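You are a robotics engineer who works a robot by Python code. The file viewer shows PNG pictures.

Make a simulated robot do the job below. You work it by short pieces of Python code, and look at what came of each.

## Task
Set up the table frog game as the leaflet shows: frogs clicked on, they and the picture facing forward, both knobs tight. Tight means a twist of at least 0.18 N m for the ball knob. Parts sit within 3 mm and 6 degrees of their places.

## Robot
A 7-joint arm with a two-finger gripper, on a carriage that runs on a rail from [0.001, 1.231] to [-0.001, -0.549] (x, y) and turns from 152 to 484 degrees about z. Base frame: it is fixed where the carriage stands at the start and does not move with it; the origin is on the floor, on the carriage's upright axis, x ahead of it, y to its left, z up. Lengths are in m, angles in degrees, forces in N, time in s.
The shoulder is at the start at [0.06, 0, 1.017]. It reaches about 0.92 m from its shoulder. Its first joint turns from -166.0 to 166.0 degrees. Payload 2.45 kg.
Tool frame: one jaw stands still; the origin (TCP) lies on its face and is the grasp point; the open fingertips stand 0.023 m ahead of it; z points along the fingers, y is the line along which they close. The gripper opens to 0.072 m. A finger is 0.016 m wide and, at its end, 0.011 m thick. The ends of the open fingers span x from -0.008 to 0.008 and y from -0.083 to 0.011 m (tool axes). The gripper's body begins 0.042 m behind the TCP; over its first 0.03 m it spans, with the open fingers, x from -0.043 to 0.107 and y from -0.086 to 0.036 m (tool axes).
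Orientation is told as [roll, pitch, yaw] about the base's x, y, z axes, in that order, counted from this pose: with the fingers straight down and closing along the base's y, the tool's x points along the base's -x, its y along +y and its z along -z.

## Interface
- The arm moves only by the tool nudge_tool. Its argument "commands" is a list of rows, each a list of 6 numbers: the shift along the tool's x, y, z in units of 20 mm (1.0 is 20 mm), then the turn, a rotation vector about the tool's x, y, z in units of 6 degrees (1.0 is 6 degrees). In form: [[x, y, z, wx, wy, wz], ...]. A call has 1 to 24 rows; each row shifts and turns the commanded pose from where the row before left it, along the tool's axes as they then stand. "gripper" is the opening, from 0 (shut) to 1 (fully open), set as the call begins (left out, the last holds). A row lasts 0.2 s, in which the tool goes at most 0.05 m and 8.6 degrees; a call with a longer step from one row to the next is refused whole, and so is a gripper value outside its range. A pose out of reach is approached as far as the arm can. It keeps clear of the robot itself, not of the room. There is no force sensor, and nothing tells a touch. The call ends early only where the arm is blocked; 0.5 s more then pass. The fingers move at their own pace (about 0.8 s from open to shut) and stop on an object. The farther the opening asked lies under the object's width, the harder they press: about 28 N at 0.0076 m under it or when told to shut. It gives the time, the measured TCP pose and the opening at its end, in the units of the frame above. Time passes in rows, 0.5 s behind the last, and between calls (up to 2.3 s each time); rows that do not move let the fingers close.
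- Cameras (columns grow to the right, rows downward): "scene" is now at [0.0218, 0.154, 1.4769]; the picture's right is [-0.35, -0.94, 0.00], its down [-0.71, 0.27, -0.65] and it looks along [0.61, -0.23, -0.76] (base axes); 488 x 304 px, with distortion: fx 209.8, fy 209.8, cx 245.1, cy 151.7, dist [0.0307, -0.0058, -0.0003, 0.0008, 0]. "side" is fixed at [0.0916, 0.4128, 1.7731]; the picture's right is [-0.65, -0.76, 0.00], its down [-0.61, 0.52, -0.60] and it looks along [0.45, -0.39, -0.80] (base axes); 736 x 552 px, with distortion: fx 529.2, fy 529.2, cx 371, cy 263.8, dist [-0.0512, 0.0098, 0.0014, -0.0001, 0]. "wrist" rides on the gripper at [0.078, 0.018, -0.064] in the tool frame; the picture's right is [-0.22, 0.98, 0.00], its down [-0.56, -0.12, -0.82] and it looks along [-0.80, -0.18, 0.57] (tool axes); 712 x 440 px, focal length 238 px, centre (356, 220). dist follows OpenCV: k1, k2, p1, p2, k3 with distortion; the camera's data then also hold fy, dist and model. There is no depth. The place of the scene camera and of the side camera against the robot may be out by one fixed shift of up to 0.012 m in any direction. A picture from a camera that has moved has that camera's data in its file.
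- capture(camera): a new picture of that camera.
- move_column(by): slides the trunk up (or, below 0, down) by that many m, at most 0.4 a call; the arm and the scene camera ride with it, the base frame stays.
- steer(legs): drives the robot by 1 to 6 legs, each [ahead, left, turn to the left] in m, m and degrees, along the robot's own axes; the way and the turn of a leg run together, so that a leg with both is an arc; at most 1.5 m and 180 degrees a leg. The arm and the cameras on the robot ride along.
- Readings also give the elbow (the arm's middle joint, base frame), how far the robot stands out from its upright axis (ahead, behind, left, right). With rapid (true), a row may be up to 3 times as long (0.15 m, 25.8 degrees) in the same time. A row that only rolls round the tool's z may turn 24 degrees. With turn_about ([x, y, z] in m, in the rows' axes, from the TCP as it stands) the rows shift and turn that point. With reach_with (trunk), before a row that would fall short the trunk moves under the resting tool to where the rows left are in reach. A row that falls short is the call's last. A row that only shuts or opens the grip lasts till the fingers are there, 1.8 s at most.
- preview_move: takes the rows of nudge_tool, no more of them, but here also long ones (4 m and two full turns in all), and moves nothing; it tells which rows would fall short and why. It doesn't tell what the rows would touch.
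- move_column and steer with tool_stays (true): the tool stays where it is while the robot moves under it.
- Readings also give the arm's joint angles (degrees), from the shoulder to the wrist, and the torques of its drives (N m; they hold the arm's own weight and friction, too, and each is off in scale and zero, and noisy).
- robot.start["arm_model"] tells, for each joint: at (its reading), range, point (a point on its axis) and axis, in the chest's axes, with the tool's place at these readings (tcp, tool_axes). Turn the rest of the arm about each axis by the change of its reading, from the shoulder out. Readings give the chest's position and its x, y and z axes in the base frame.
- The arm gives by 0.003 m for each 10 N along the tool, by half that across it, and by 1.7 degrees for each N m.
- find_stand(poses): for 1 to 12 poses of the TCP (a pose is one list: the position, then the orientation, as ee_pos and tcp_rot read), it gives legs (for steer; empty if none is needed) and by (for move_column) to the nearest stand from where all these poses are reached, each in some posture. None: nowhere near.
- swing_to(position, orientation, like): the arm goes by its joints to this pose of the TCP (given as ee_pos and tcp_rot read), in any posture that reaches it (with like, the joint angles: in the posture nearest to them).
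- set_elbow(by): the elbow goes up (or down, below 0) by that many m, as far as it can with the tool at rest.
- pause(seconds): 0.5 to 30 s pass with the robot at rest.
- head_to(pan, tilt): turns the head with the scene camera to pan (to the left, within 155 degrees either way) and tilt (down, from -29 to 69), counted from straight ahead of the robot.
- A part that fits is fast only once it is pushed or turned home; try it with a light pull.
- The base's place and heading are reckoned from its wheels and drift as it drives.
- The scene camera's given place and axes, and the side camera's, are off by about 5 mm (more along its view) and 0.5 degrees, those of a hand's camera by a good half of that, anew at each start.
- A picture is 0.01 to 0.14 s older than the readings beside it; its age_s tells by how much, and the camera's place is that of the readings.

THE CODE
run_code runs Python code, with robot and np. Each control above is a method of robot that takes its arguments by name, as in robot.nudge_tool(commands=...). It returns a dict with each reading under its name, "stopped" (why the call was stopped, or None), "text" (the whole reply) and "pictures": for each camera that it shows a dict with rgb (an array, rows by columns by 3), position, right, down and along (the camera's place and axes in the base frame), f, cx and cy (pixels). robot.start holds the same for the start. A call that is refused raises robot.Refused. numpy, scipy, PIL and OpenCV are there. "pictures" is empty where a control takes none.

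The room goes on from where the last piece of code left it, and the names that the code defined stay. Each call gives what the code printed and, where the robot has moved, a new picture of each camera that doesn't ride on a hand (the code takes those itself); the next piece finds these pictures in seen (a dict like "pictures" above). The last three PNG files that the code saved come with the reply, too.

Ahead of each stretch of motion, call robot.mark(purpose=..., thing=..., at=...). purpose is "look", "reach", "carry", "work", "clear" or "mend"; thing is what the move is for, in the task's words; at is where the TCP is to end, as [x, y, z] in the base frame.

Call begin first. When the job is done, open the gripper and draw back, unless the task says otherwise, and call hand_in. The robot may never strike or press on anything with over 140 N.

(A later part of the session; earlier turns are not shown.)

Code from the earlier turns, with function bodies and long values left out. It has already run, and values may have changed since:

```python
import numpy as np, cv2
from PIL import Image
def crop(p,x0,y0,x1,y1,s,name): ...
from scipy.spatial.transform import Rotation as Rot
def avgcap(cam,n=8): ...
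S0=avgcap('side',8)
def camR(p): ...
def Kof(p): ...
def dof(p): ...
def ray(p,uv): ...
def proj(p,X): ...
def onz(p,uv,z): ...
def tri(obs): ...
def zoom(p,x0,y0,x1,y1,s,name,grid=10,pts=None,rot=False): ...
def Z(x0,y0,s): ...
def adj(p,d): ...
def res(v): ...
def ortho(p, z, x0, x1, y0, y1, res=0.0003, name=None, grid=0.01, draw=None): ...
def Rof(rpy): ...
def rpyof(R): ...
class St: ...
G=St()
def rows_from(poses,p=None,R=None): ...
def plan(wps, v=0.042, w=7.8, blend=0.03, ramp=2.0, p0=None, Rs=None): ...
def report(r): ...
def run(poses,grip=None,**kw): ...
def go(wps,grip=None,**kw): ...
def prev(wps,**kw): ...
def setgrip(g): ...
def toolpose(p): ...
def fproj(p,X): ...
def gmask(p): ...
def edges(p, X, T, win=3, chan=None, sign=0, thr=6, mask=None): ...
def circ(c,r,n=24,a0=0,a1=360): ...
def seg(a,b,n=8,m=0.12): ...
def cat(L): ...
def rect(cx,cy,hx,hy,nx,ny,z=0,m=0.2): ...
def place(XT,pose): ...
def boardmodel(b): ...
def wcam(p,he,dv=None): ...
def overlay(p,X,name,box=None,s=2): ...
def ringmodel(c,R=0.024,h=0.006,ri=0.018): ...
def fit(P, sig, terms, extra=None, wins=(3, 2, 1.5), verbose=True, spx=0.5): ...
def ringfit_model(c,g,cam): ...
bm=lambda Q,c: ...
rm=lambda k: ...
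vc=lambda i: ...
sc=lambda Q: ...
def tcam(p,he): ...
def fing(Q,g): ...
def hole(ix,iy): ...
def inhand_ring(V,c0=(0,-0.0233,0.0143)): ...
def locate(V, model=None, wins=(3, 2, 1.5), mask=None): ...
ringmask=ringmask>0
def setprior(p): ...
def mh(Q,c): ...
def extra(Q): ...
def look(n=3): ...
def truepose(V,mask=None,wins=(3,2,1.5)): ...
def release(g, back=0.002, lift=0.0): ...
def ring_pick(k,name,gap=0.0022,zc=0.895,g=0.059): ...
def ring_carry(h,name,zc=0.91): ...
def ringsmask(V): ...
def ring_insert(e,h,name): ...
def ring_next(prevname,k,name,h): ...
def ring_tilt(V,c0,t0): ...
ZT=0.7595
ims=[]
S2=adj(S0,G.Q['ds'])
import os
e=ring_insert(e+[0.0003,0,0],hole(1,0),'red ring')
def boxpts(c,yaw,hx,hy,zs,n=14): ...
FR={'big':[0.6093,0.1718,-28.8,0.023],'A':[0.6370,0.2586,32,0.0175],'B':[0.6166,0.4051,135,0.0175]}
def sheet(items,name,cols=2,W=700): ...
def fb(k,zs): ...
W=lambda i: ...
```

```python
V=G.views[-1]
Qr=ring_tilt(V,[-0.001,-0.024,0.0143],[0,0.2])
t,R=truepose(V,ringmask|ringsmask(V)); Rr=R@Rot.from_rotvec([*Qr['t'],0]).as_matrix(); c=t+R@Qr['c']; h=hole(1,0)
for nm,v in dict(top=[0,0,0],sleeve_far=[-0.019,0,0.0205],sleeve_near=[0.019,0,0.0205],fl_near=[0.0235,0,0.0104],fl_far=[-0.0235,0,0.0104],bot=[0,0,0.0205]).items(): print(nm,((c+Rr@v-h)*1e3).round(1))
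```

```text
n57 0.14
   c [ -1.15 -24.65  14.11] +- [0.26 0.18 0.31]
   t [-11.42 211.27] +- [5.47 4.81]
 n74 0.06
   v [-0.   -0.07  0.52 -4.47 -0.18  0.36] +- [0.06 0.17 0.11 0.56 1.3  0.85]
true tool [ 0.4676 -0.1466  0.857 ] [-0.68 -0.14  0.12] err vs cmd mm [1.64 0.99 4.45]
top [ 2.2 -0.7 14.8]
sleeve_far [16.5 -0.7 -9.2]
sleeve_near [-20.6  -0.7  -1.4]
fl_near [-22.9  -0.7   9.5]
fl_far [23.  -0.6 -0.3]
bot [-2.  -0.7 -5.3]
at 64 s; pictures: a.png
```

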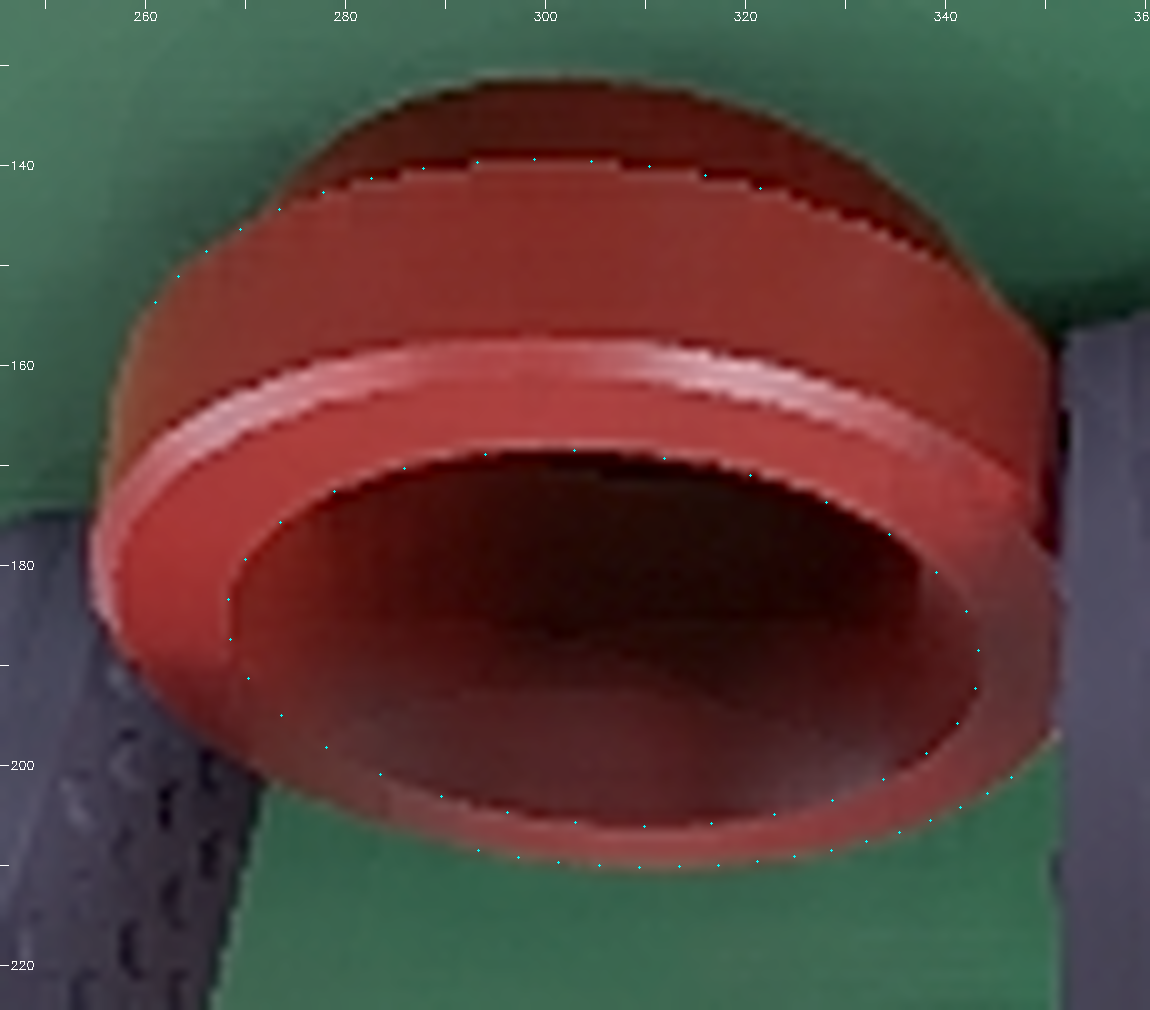

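```python
robot.mark(purpose='mend',thing='red ring',at=[0.4665,-0.1473,0.8518])
y=-0.1473
run([(np.array([x,y,z]),G.R.copy()) for x,z in[(0.4675,0.8565),(0.4687,0.8580),(0.4687,0.8580),(0.4686,0.8560),(0.4680,0.8545),(0.4672,0.8530),(0.4666,0.8520)]])
V=look(); t,R=truepose(V,ringmask|ringsmask(V)); Qr=ring_tilt(V,[0.0,-0.024,0.0143],[0,0.1]); print(((t+R@Qr['c']-h)*1e3).round(2))
```

```text
t 65.6 cmd [ 0.4666 -0.1473  0.852 ] [0. 0. 0.] ee [0.4668, -0.146, 0.8537] [-0.3, -0.2, -0.1] d(mm) [0.2 1.3 1.7] grip 0.0468 stop None
   q [21.0, 36.5, 1.6, 120.9, -9.6, 25.8, -23.3] tau [0.66, -17.57, -1.17, -3.45, -0.01, 0.0, 0.08] chest z 1.017
view 24 tool by cam [ 0.4678 -0.1464  0.8527] [-0.35 -0.15  0.12] d(mm) [1.2 0.9 0.7]
 n76 0.08
   v [ 0.08 -0.24  0.87 -2.83 -0.61 -1.45] +- [0.06 0.17 0.11 0.54 1.28 0.77]
true tool [ 0.4672 -0.1467  0.8538] [-0.36 -0.14 -0.08] err vs cmd mm [0.65 0.63 1.84]
 n57 0.08
   c [ -0.15 -24.32  13.55] +- [0.21 0.15 0.26]
   t [ 0.56 80.77] +- [6.15 5.16]
[ 0.81 -0.29 12.04]
at 66 s; pictures: scene, side, a.png
```

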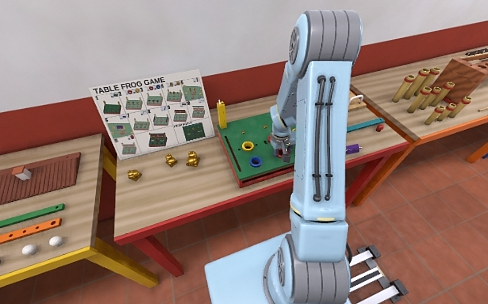

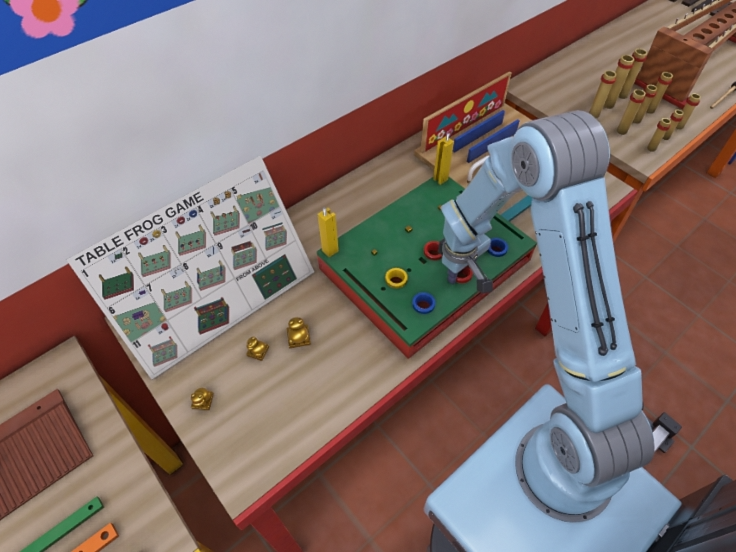

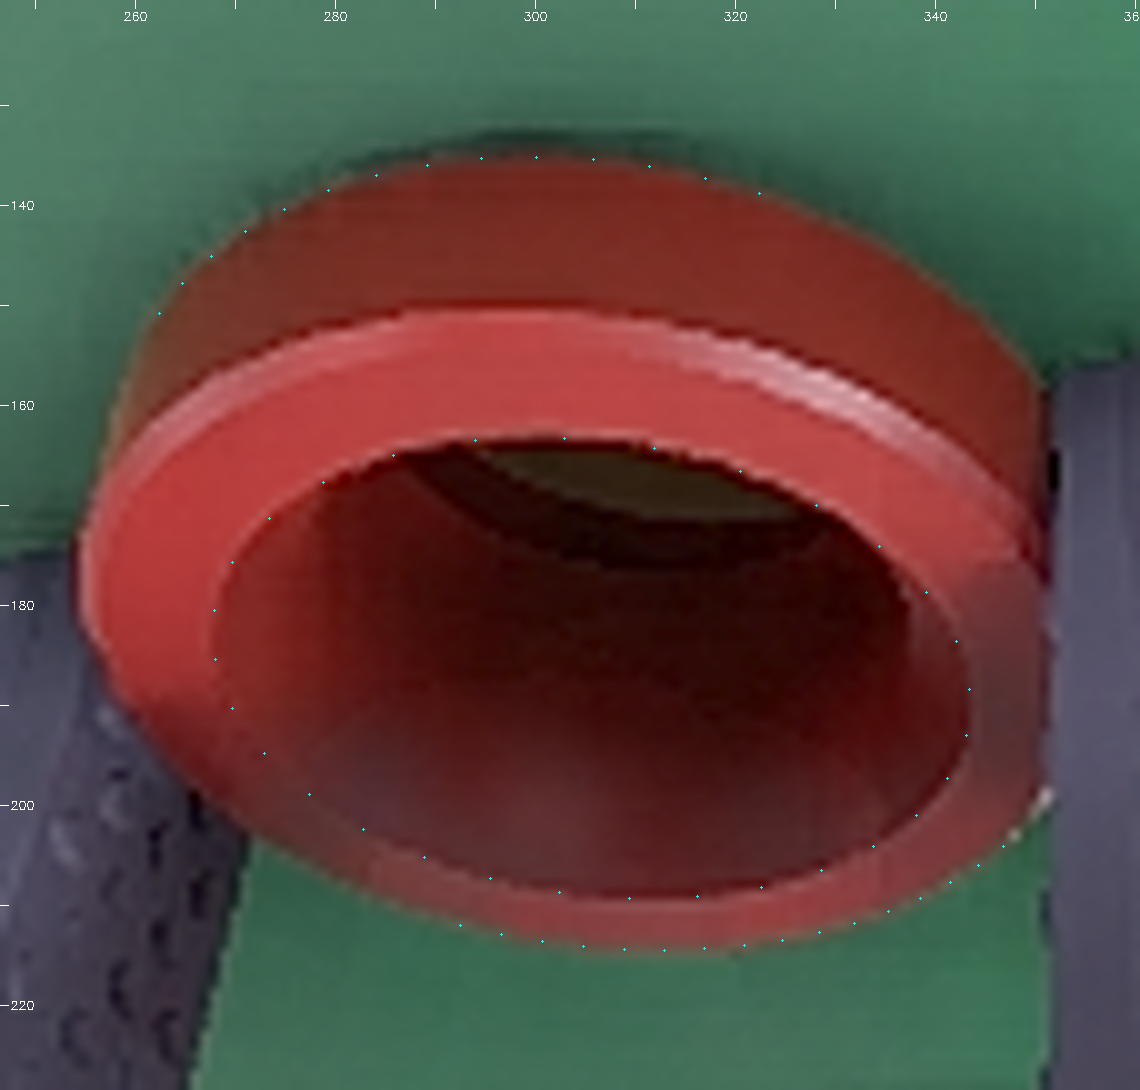

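```python
robot.mark(purpose='clear',thing='red ring',at=list(G.p+[0,0.002,0.003]))
release(0.052,lift=0.003)
V=look(); t,R=truepose(V,ringmask|ringsmask(V)); Qr=ring_tilt(V,[0.001,-0.0255,0.0163],[0,0]); print(((t+R@Qr['c']-h)*1e3).round(2))
G.placed.append(hole(1,0))
# snout overhang of frog B
f=FR['B']; hd=np.array([np.cos(np.radians(f[2])),np.sin(np.radians(f[2])),0]); lf=np.array([-hd[1],hd[0],0]); c0=np.array([f[0],f[1],ZT])
for i,uv in[(10,(646.5,220)),(10,(638.5,197)),(10,(628,247)),(10,(536,214))]:
    c=W(i); d=ray(c,uv); o=c['position']; X=o+d*((c0-o)@lf)/(d@lf); print(uv,((X-c0)@hd*1e3).round(1),((X-c0)[2]*1e3).round(1))
# leaflet bottom edge
print(onz(W(21),np.array([[305,267.],[660,234]]),ZT))
def basemodel(pose,dim,cam,m=0.12):
    hx,hy,hz=dim; R=Rot.from_euler('z',pose[3]).as_matrix(); cl=R.T@(np.array(cam['position'])-pose[:3]); L=[]
    C=[np.array(a) for a in([hx,-hy,0],[hx,hy,0],[-hx,hy,0],[-hx,-hy,0])]; N=[[1,0,0],[0,1,0],[-1,0,0],[0,-1,0]]
    vis=[(cl-C[i])@N[i]>0.012 for i in range(4)]
    for i in range(4):
        if vis[i]: L.append(seg(C[i],C[(i+1)%4],10,m))
        if vis[i]!=vis[i-1]: L.append(seg(C[i],C[i]+[0,0,hz],3,0.25))
    return place(cat(L),pose)
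P={'zt':[ZT],'big':[0.6093,0.1718,np.radians(-28.8)],'A':[0.6370,0.2586,np.radians(32)],'B':[0.6166,0.4051,np.radians(135)],'db':[0.023,0.023],'dsm':[0.0175,0.0175]}
sig={k:(P[k],[0.003,0.003,0.05]) for k in FR}; sig.update(zt=(ZT,0.002),db=(0.023,0.002),dsm=(0.0175,0.002))
terms=[]
for i,ks in[(1,['big','A']),(2,['big','B']),(4,['big']),(10,['big','B']),(15,['A']),(18,['A']),(21,['big','A'])]:
    P['v%d'%i]=np.zeros(6); sig['v%d'%i]=(0,[.0004]*3+[.0015]*3); m=gmask(G.views[i])|(ringmask if i>2 else False)
    for k in ks: terms.append(((lambda i:lambda Q:wcam(G.views[i],G.he,Q['v%d'%i]))(i),(lambda k:lambda Q,c:basemodel(np.r_[Q[k][:2],Q['zt'],Q[k][2]],np.r_[Q['db' if k=='big' else 'dsm'],0.0085],c))(k),dict(mask=m,name=k+str(i))))
QF=fit(P,sig,terms)
sheet([(t[0](QF),t[1](QF,t[0](QF))[0]) for t in terms[2:]],'b.png',cols=3,W=480)
```

```text
t 66.1 cmd [ 0.4666 -0.1453  0.855 ] [0. 0. 0.] ee [0.4672, -0.1447, 0.856] [0.0, 0.2, 0.0] d(mm) [0.6 0.6 1. ] grip 0.0516 stop None
   q [20.9, 36.4, 1.7, 120.7, -9.7, 26.6, -23.5] tau [-0.75, -20.01, -1.0, -4.54, -0.1, 0.0, 0.08] chest z 1.0169
view 25 tool by cam [ 0.467  -0.1444  0.8544] [-0.18  0.14  0.01] d(mm) [ 0.4  0.9 -0.6]
 n77 0.05
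   v [-0.26 -0.82 -0.37 -1.97  2.31 -1.08] +- [0.06 0.17 0.11 0.56 1.29 0.78]
true tool [ 0.4668 -0.1455  0.8548] [-0.17  0.23 -0.06] err vs cmd mm [ 0.15 -0.21 -0.23]
 n58 0.10
   c [  0.09 -25.7   16.07] +- [0.19 0.15 0.24]
   t [-3.02  2.98] +- [6.87 5.48]
[-0.02 -0.47 10.37]
(646.5, 220) 17.0 39.1
(638.5, 197) 20.0 27.8
(628, 247) 6.5 47.8
(536, 214) -19.1 13.4
[[0.72745191 0.04083182 0.7595    ]
 [0.73096739 0.34365675 0.7595    ]]
big1 n26 0.06 | A1 n24 0.11 | big2 n14 0.15 | B2 n26 0.03 | big4 n16 0.05 | big10 n10 0.15 | B10 n16 0.05 | A15 n24 0.10 | A18 n26 0.06 | big21 n26 0.05 | A21 n22 0.06
   big [ 610.08  172.37 -513.27] +- [0.33 0.22 4.18]
   A [638.9  259.15 528.52] +- [0.44 0.31 4.71]
   B [ 617.62  405.94 2354.97] +- [0.52 0.46 9.01]
   zt [759.02] +- [0.28]
   db [23.22 23.3 ] +- [0.1  0.14]
   dsm [17.91 17.89] +- [0.1  0.07]
   v1 [-0.11 -0.   -0.02  0.04  0.35  0.53] +- [0.36 0.35 0.36 1.15 1.18 1.08]
   v2 [-0.16 -0.18 -0.3  -0.71  0.76 -0.17] +- [0.33 0.31 0.29 1.18 1.34 1.27]
   v4 [ 0.26  0.12  0.24  0.84 -0.6  -0.58] +- [0.32 0.35 0.34 1.27 1.42 1.33]
   v10 [-0.17 -0.08  0.28  0.14 -0.02 -0.61] +- [0.26 0.3  0.26 1.31 1.48 1.32]
   v15 [ 0.01 -0.38 -0.35 -0.81  0.88 -1.08] +- [0.37 0.32 0.31 1.41 1.34 1.24]
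   v18 [ 0.09  0.09  0.26  0.23 -0.35  0.  ] +- [0.35 0.28 0.29 1.47 1.44 1.41]
   v21 [ 0.02  0.4  -0.08 -0.01  0.05  0.08] +- [0.26 0.25 0.28 1.37 1.48 1.33]
at 66 s; pictures: scene, side, a.png, b.png
```

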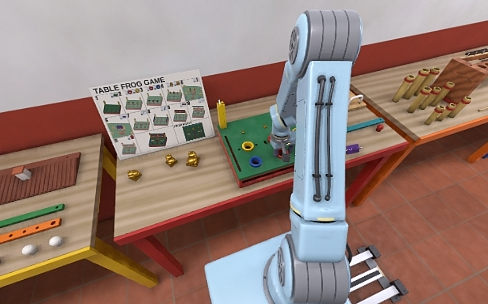

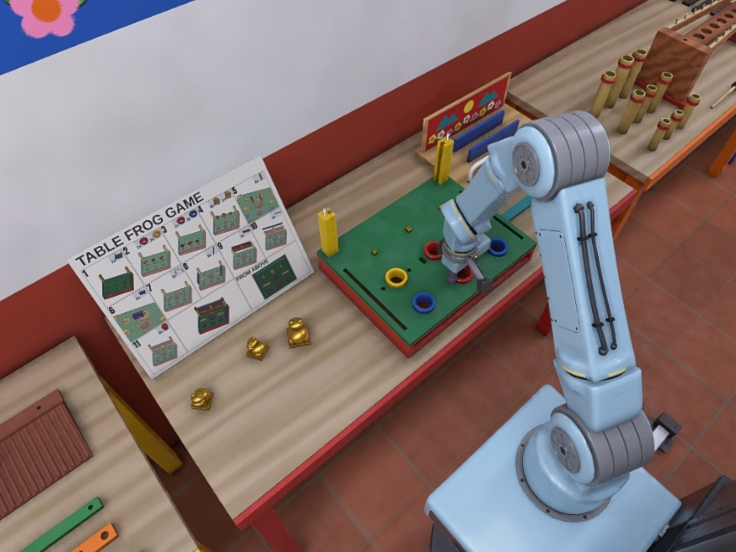

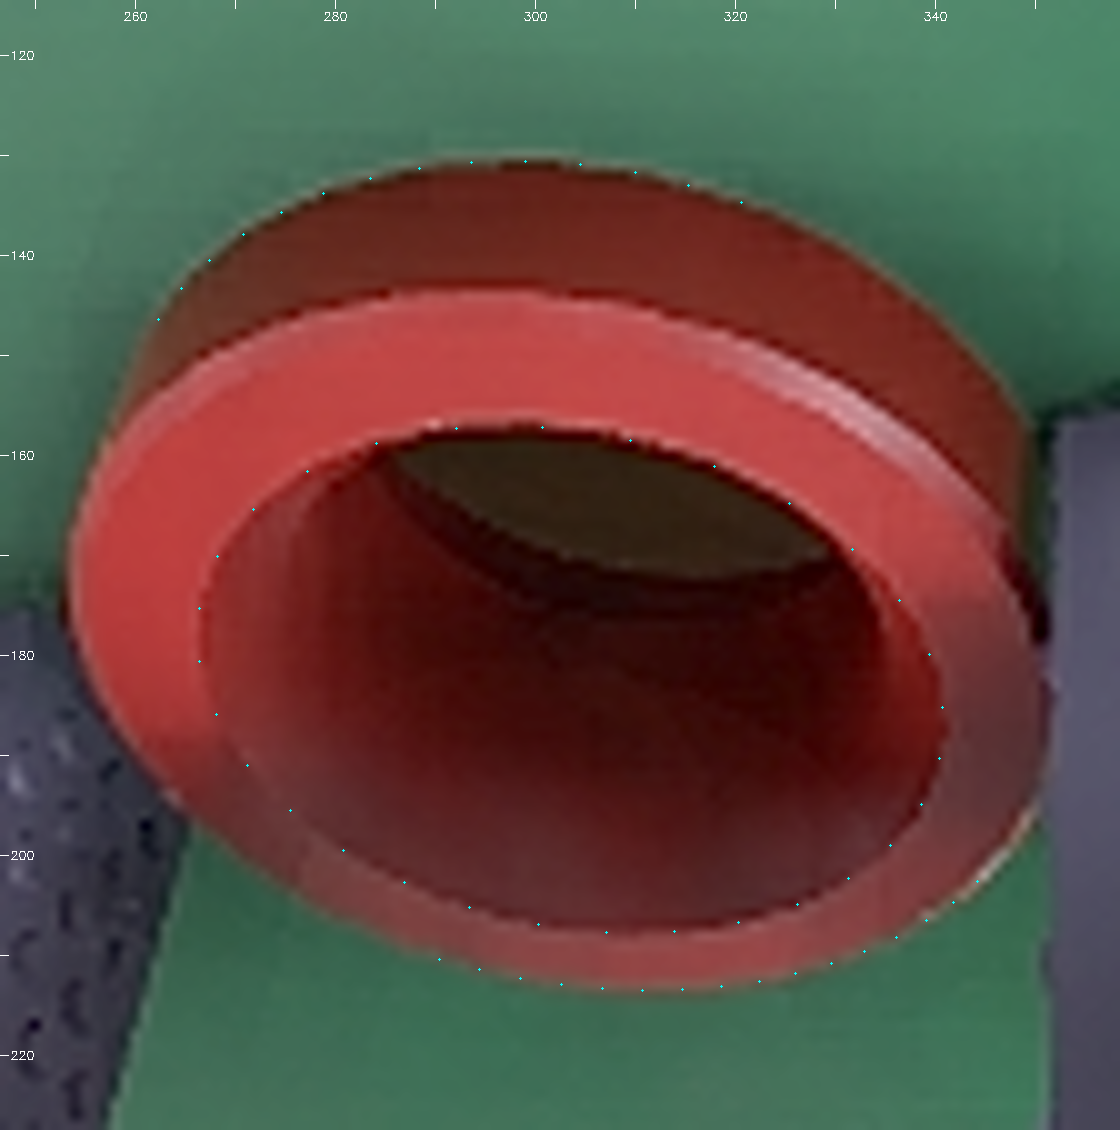

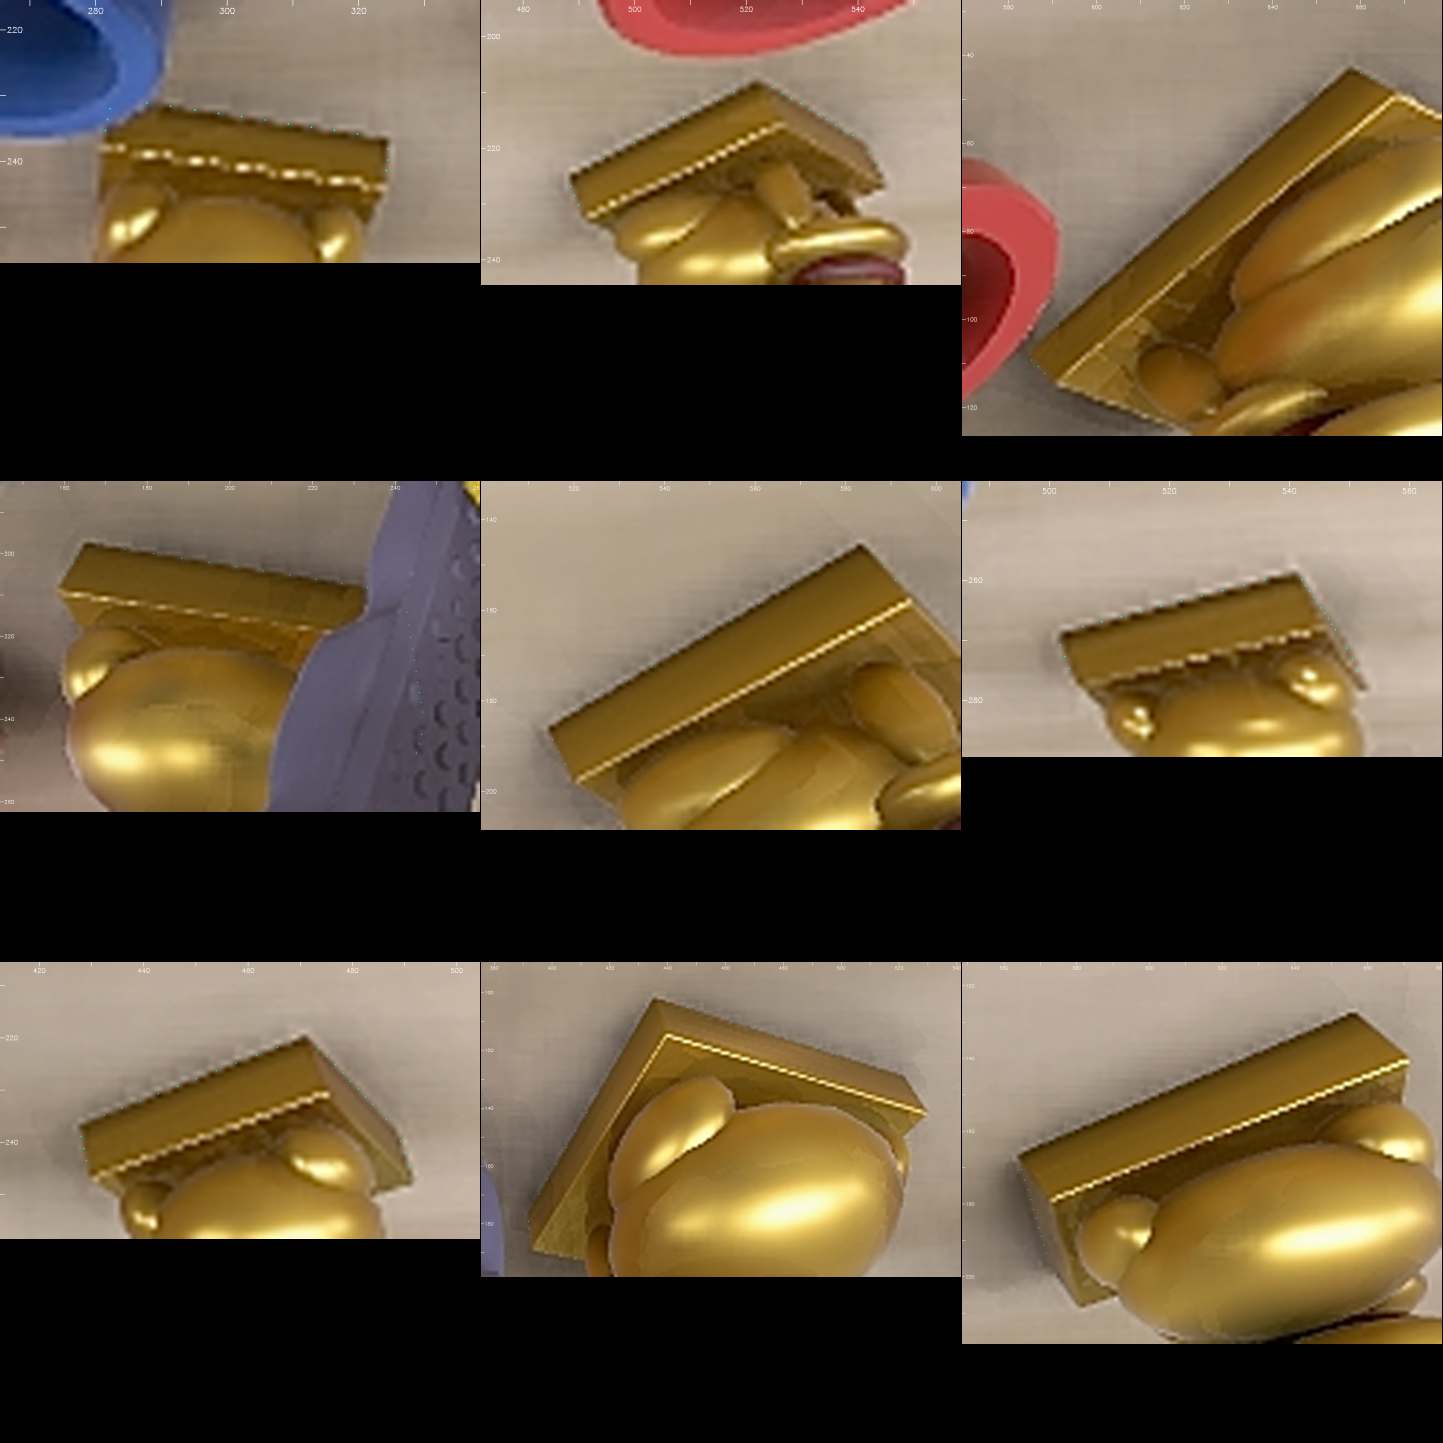

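```python
for k in FR: FR[k]=[QF[k][0],QF[k][1],np.degrees(QF[k][2]),0.0233 if k=='big' else 0.018]
ZT=0.7591
def B2W(x,y,z=0): return place((np.array([[x,y,z]],float),np.zeros((1,3))),G.bp)[0][0]
def occl(V): return ringmask|ringsmask(V)
G.tp={}
for i in(4,5,6,8,9,11,14,16,19,20,22,25):
    Vv=G.views[i]; G.tp[i]=fit({'v':np.zeros(6)},{'v':(0,[.002]*3+[.002]*3)},[(lambda Q:wcam(Vv,G.he,Q['v']),lambda Q,c:place(boardmodel(G.b),G.bp),dict(chan=[0,1,0],mask=gmask(Vv)|occl(Vv)))],verbose=False)['v']
WT=lambda i:wcam(G.views[i],G.he,G.tp.get(i))
def pegm(Q,c,j):
    hw=Q['pw'][0 if j else 1]; pose=np.r_[B2W(Q['pg'][0],j*Q['pg'][1]+Q['pg'][2]),G.bp[3]]
    X,T=basemodel(pose,[hw,hw,0.0045],c,0.2)
    X2,T2=place(seg([hw-0.0008,-hw,Q['ph'][0]],[hw-0.0008,hw,Q['ph'][0]],5,0.3),pose)
    return np.vstack([X,X2]),np.vstack([T,T2])
terms=[]
for i in G.tp:
    c=WT(i); m=gmask(G.views[i])|ringmask
    for j in(-1,0,1):
        u=fproj(c,B2W(0.085,j*0.105))[0]
        if 10<u[0]<700 and 10<u[1]<430 and not m[int(u[1]),int(u[0])]: terms.append(((lambda c:lambda Q:c)(c),(lambda j:lambda Q,c:pegm(Q,c,j))(j),dict(mask=m,name='%d/%d'%(i,j))))
QP=fit({'pg':[0.085,0.105,0],'pw':[0.0048,0.006],'ph':[0.006]},{'pg':([0.085,0.105,0],0.002),'pw':([0.0048,0.006],0.001),'ph':(0.006,0.002)},terms,wins=(2,1.5))
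sheet([(t[0](QP),t[1](QP,t[0](QP))[0]) for t in terms[:12]],'b.png',cols=4,W=350)
def frog_tcp(c,yaw,hw,z,gap=0): return np.array([c[0],c[1],z])+Rof([0,0,yaw])@np.array([0,hw+gap,0])
def pv(ps):
    r=robot.preview_move(commands=rows_from(ps)); print(r['text'])
def pvw(wps,n=24):
    ps=plan(wps); 
    if len(ps)>n: ps=[ps[i] for i in np.linspace(0,len(ps)-1,n).round().astype(int)]
    pv(ps)
pB=frog_tcp(FR['B'],-45,0.018,0.783); print(pB)
pvw([([0.467,-0.145,0.9],None),(pB+[0,0,0.1],[0,0,-45]),(pB,[0,0,-45])])
pvw([([0.6,0.25,0.9],[0,0,30]),([0.6,0.1,0.9],[0,0,-70]),([0.636,-0.084,0.87],[0,0,-180])])
pvw([([0.6,0.25,0.9],[0,0,30]),([0.636,-0.084,0.87],[0,0,180])])
```

```text
4/-1 n31 0.11 | 4/1 n24 0.15 | 5/-1 n31 0.15 | 5/1 n30 0.09 | 6/-1 n31 0.13 | 6/1 n30 0.11 | 8/1 n28 0.11 | 9/1 n28 0.07 | 11/0 n30 0.08 | 11/1 n29 0.23 | 14/0 n28 0.12 | 14/1 n28 0.13 | 16/0 n30 0.08 | 16/1 n28 0.17 | 19/0 n23 0.10 | 22/-1 n23 0.13 | 22/1 n25 0.10 | 25/1 n31 0.19
   pg [ 85.02 105.07  -0.04] +- [0.05 0.05 0.05]
   pw [4.9  6.42] +- [0.03 0.05]
   ph [7.89] +- [0.09]
[0.63034878 0.41866353 0.783     ]
every row is in reach
every row is in reach
every row is in reach
at 66 s; pictures: scene, side, b.png
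```

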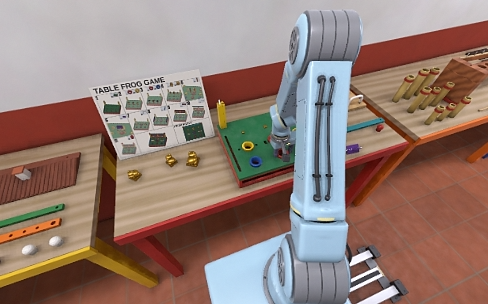

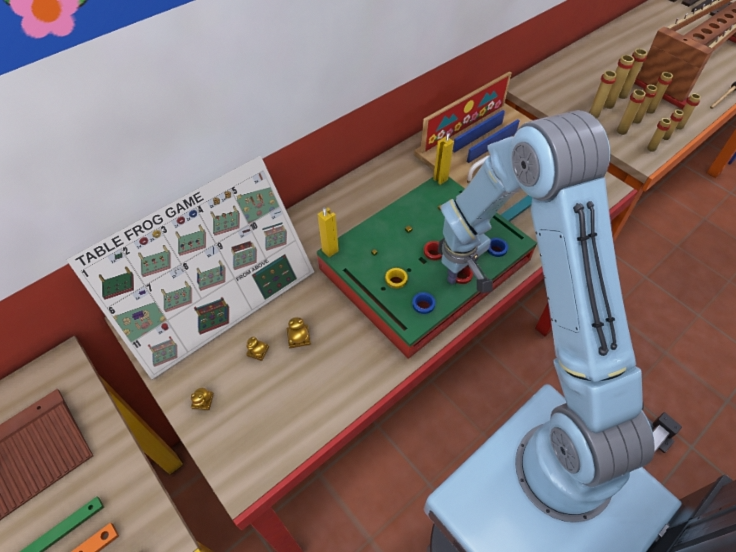

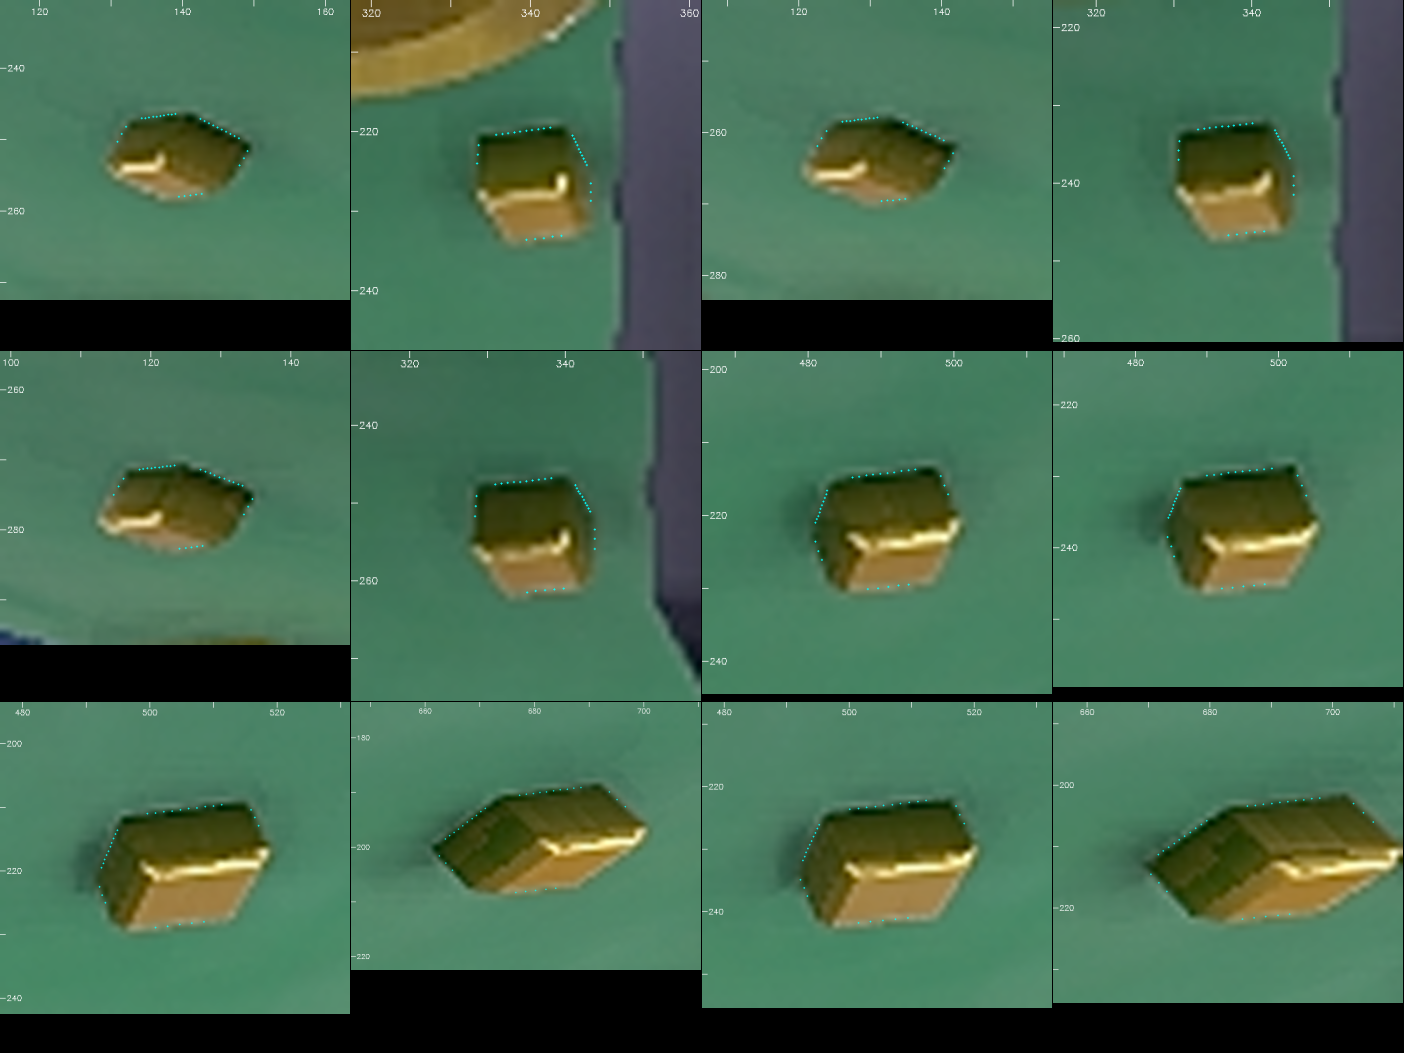

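```python
print('nb table far corner',tri([(W(7),(486,316)),(S2,(76,337))]))
print('toy corner',tri([(W(7),(661,228)),(S2,(93,457))]), tri([(W(7),(557,297)),(S2,(58,391))]))
for z in (0.79,0.80,0.81): print(z,onz(W(7),np.array([[486,316.],[712,50]]),z).round(3), onz(S2,np.array([[76,337.],[150,470],[200,552]]),z).round(3))
zoom(G.views[7],440,0,712,330,4,'a.png'); zoom(S0,0,320,260,552,4,'b.png')
```

```text
nb table far corner (array([0.92406589, 0.54918333, 0.76212333]), [array([-1.6,  0.3]), array([-0.9,  1. ])])
toy corner (array([0.65515288, 0.62477219, 0.75972488]), [array([ 1.9, -1.2]), array([ 0.1, -0.7])]) (array([0.82933323, 0.62432049, 0.76126168]), [array([ 1.6, -0.6]), array([ 0.5, -0.9])])
0.79 [[0.787 0.516 0.79 ]
 [0.498 0.511 0.79 ]] [[0.902 0.543 0.79 ]
 [0.547 0.548 0.79 ]
 [0.371 0.546 0.79 ]]
0.8 [[0.739 0.503 0.8  ]
 [0.491 0.499 0.8  ]] [[0.893 0.542 0.8  ]
 [0.542 0.547 0.8  ]
 [0.368 0.545 0.8  ]]
0.81 [[0.691 0.491 0.81 ]
 [0.485 0.487 0.81 ]] [[0.885 0.54  0.81 ]
 [0.538 0.545 0.81 ]
 [0.365 0.544 0.81 ]]
at 66 s; pictures: a.png, b.png
```

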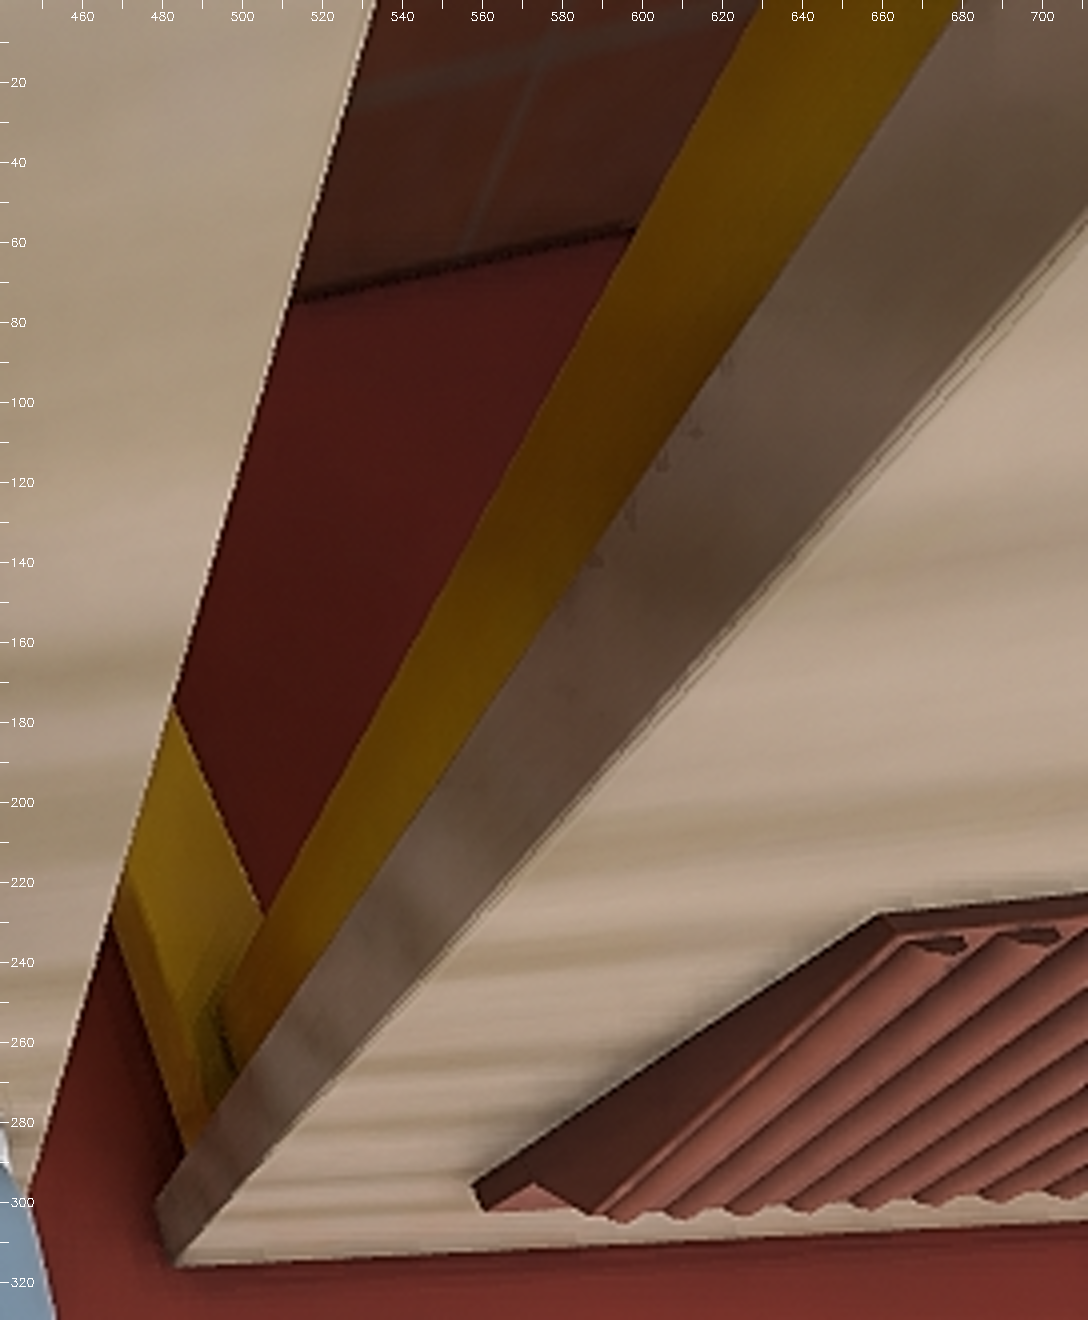

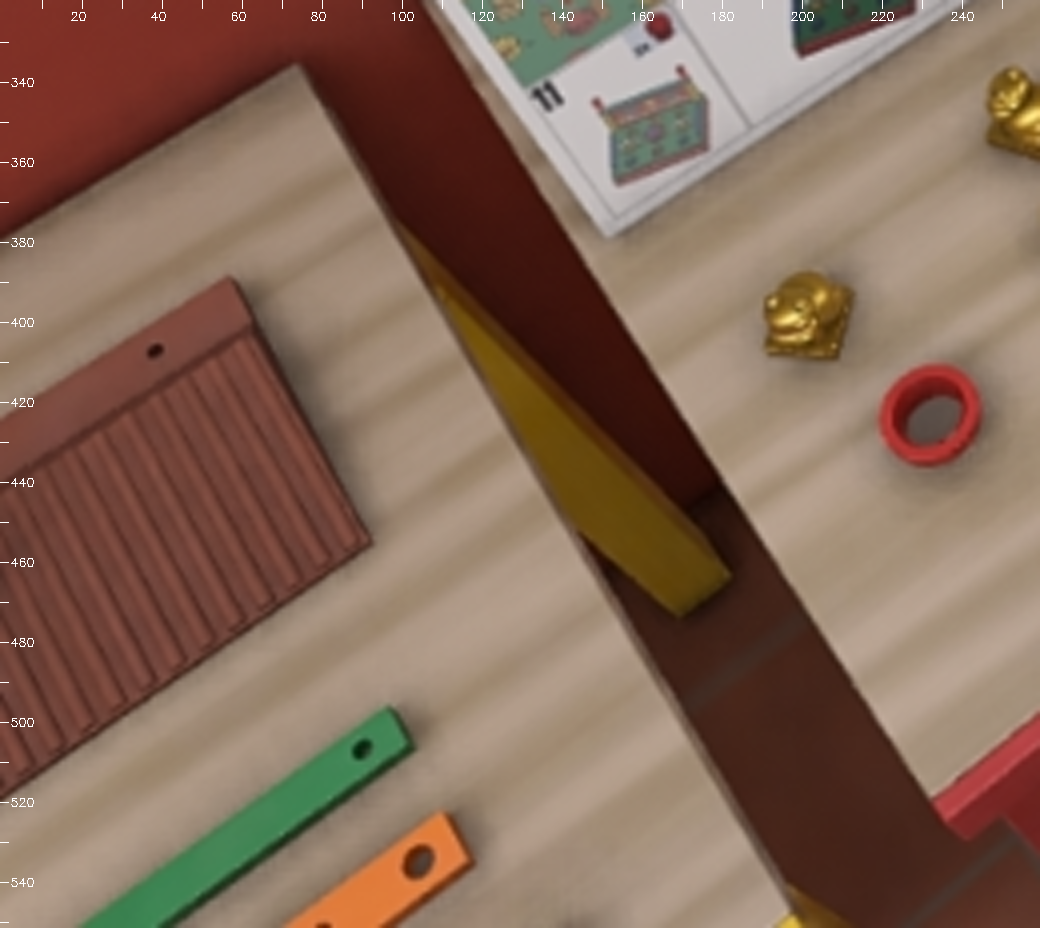

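```python
pB=frog_tcp(FR['B'],-45,0.018,0.7833,gap=0.0028)
robot.mark(purpose='reach',thing='small frog',at=list(pB))
go([([G.p[0],G.p[1],0.90],None),([pB[0],pB[1],0.875],[0,0,-45]),(pB,[0,0,-45])],blend=0.04,grip=0.048)
V=look(); zoom(V,180,60,460,300,5,'a.png')
def frog_inhand(V,hw,c0,yaw0=0):
    # base pose in the tool frame (z along the fingers); returns bottom centre and rotation
    def m(Q,c):
        X,T=cat([seg([hw,-hw,0],[hw,hw,0],16,0.06),seg([hw,-hw,0],[hw,-hw,-0.0085],4,0.2),seg([hw,hw,0],[hw,hw,-0.0085],4,0.2),seg([hw,-hw,-0.0088],[0.009,-hw,-0.0088],4,0.2)])
        Rr=Rot.from_rotvec(Q['t']).as_matrix(); return X@Rr.T+Q['c'],T@Rr.T
    Q=fit({'c':c0,'t':[0,0,yaw0]},{'c':(c0,[0.003,0.003,0.0004]),'t':([0,0,yaw0],[0.003,0.003,0.02])},[(lambda Q:tcam(V,G.he),m,{})],wins=(6,3,1.5))
    overlay(tcam(V,G.he),m(Q,0)[0],'b.png','auto'); return Q
Qi=frog_inhand(V,0.018,[0,-0.0208,0.0242])
```

```text
t 70.6 cmd [0.6323 0.4206 0.7833] [  0.   0. -45.] ee [0.6335, 0.4209, 0.7847] [-0.2, 0.1, -44.8] d(mm) [1.2 0.3 1.4] grip 0.0475 stop None
   q [-40.3, 77.0, -13.7, 39.5, -6.7, 76.4, 54.1] tau [-0.61, -31.31, -1.9, -7.21, 0.04, 0.0, 0.07] chest z 1.017
view 26 tool by cam [0.6322 0.4213 0.7856] [ -0.28   0.04 -44.69] d(mm) [-0.1  0.6  2.3]
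 n27 0.18
   c [  1.56 -21.94  24.11] +- [0.23 0.24 0.33]
   t [0.02 0.15 2.07] +- [2.96 2.99 6.01]
at 71 s; pictures: scene, side, a.png, b.png
```

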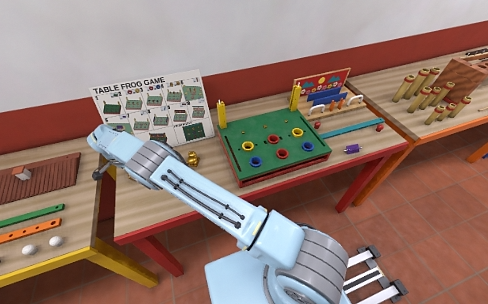

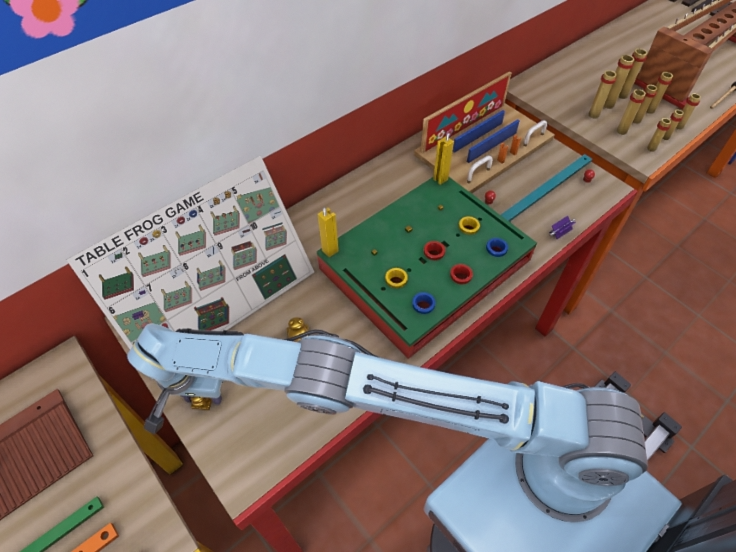

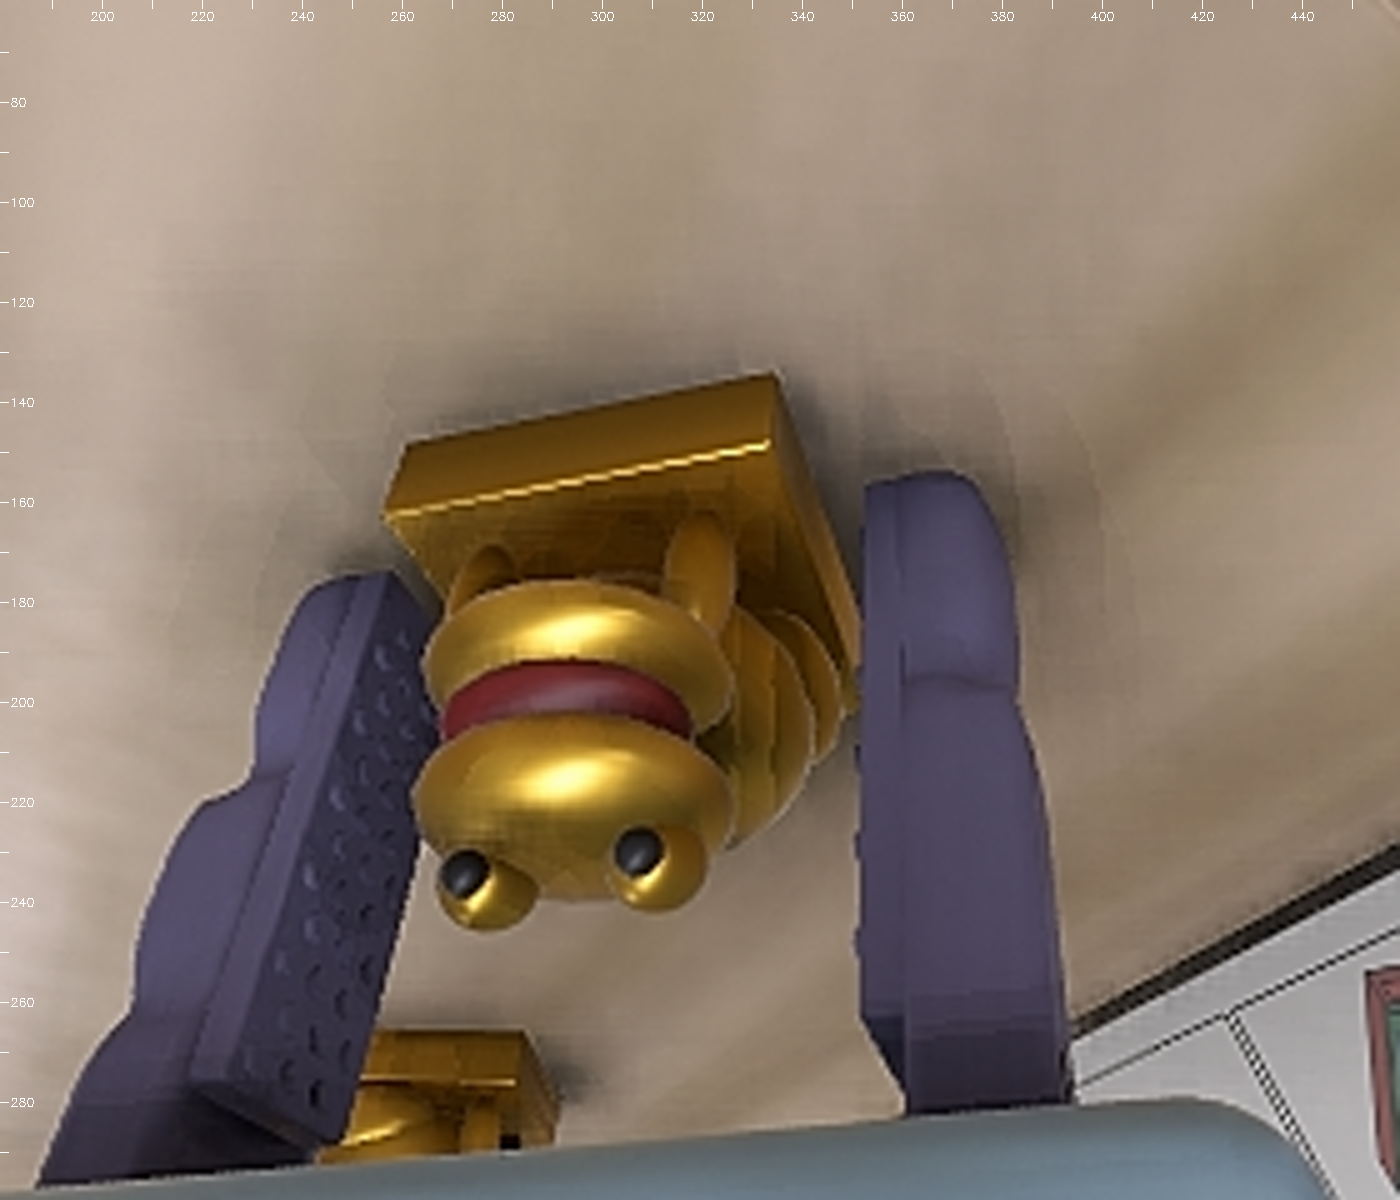

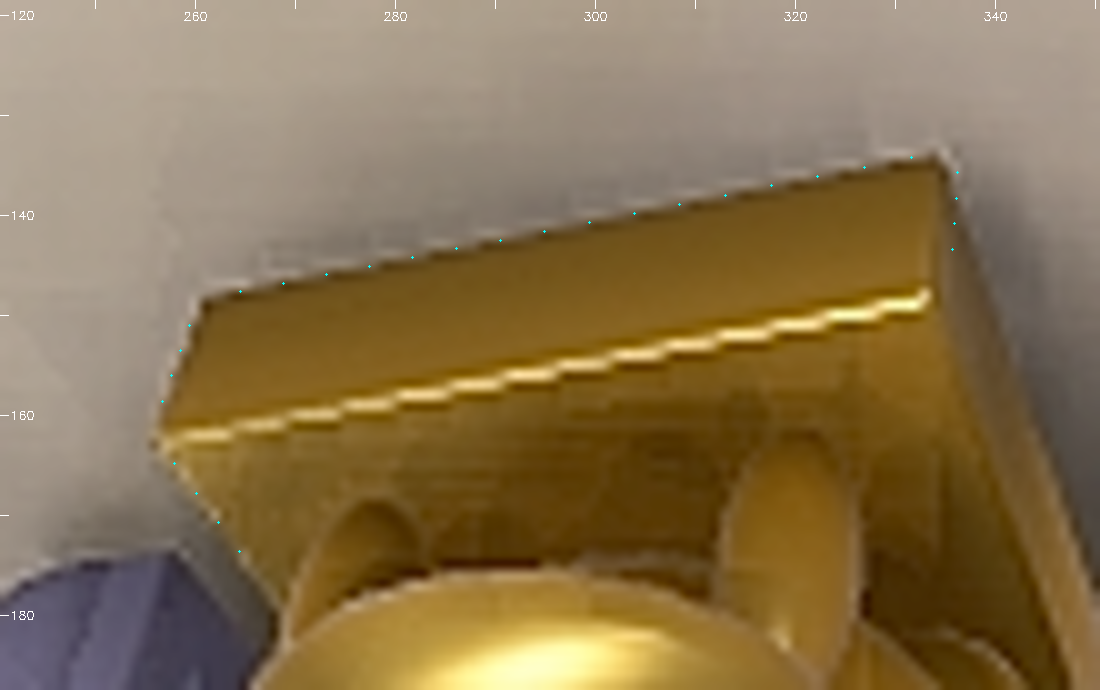

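```python
def frog_inhand(V,hw,c0,sz=0.002,name='b.png'):
    def m(Q,c):
        X,T=cat([seg([hw,-hw,0],[hw,hw,0],20,0.05),seg([hw,-hw,0],[hw,-hw,-0.0085],6,0.15),seg([hw,hw,0],[hw-0.009,hw,0],6,0.15),seg([hw,-hw,-0.0088],[0.009,-hw,-0.0088],4,0.2)])
        Rr=Rot.from_rotvec(Q['t']).as_matrix(); return X@Rr.T+Q['c'],T@Rr.T
    Q=fit({'c':c0,'t':[0,0,0]},{'c':(c0,[0.003,0.003,sz]),'t':(0,[0.003,0.003,0.02])},[(lambda Q:tcam(V,G.he),m,{})],wins=(5,3,1.5),spx=0.3)
    if name: overlay(tcam(V,G.he),m(Q,0)[0],name,'auto')
    return Q
Qi=frog_inhand(V,0.018,[0,-0.0225,0.026])
go([(G.p+G.R@np.array([0.0,-0.003,0.0017]),None)],ramp=0)
setgrip(0)
V=look(); zoom(V,180,60,460,300,5,'a.png'); Qi=frog_inhand(V,0.018,[0,-0.018,0.0243])
```

```text
n35 0.08
   c [ -0.16 -23.44  26.74] +- [0.18 0.15 0.29]
   t [-0.33 -0.09  4.27] +- [2.97 2.99 4.1 ]
t 71.2 cmd [0.6302 0.4185 0.7816] [  0.   0. -45.] ee [0.632, 0.4178, 0.7825] [-0.1, 0.1, -44.8] d(mm) [ 1.8 -0.7  0.9] grip 0.0475 stop None
   q [-40.5, 76.3, -13.5, 41.5, -6.2, 74.8, 54.3] tau [-0.96, -30.25, -2.08, -7.58, -0.01, 0.19, 0.05] chest z 1.017
t 72.0 cmd [0.6302 0.4185 0.7816] [  0.   0. -45.] ee [0.6318, 0.4178, 0.7825] [0.0, -0.1, -45.3] d(mm) [ 1.6 -0.7  0.9] grip 0.0357 stop None
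   q [-40.5, 76.2, -13.6, 41.6, -6.1, 74.6, 54.8] tau [-0.84, -29.63, -2.01, -6.83, 0.14, -0.09, 0.14] chest z 1.017
view 27 tool by cam [0.6301 0.4182 0.7831] [ -0.02   0.01 -45.14] d(mm) [-0.1 -0.3  1.5]
 n36 0.07
   c [ -0.32 -19.24  25.24] +- [0.18 0.13 0.27]
   t [-0.3   0.01  1.75] +- [2.96 2.99 4.04]
at 72 s; pictures: scene, side, a.png, b.png
```

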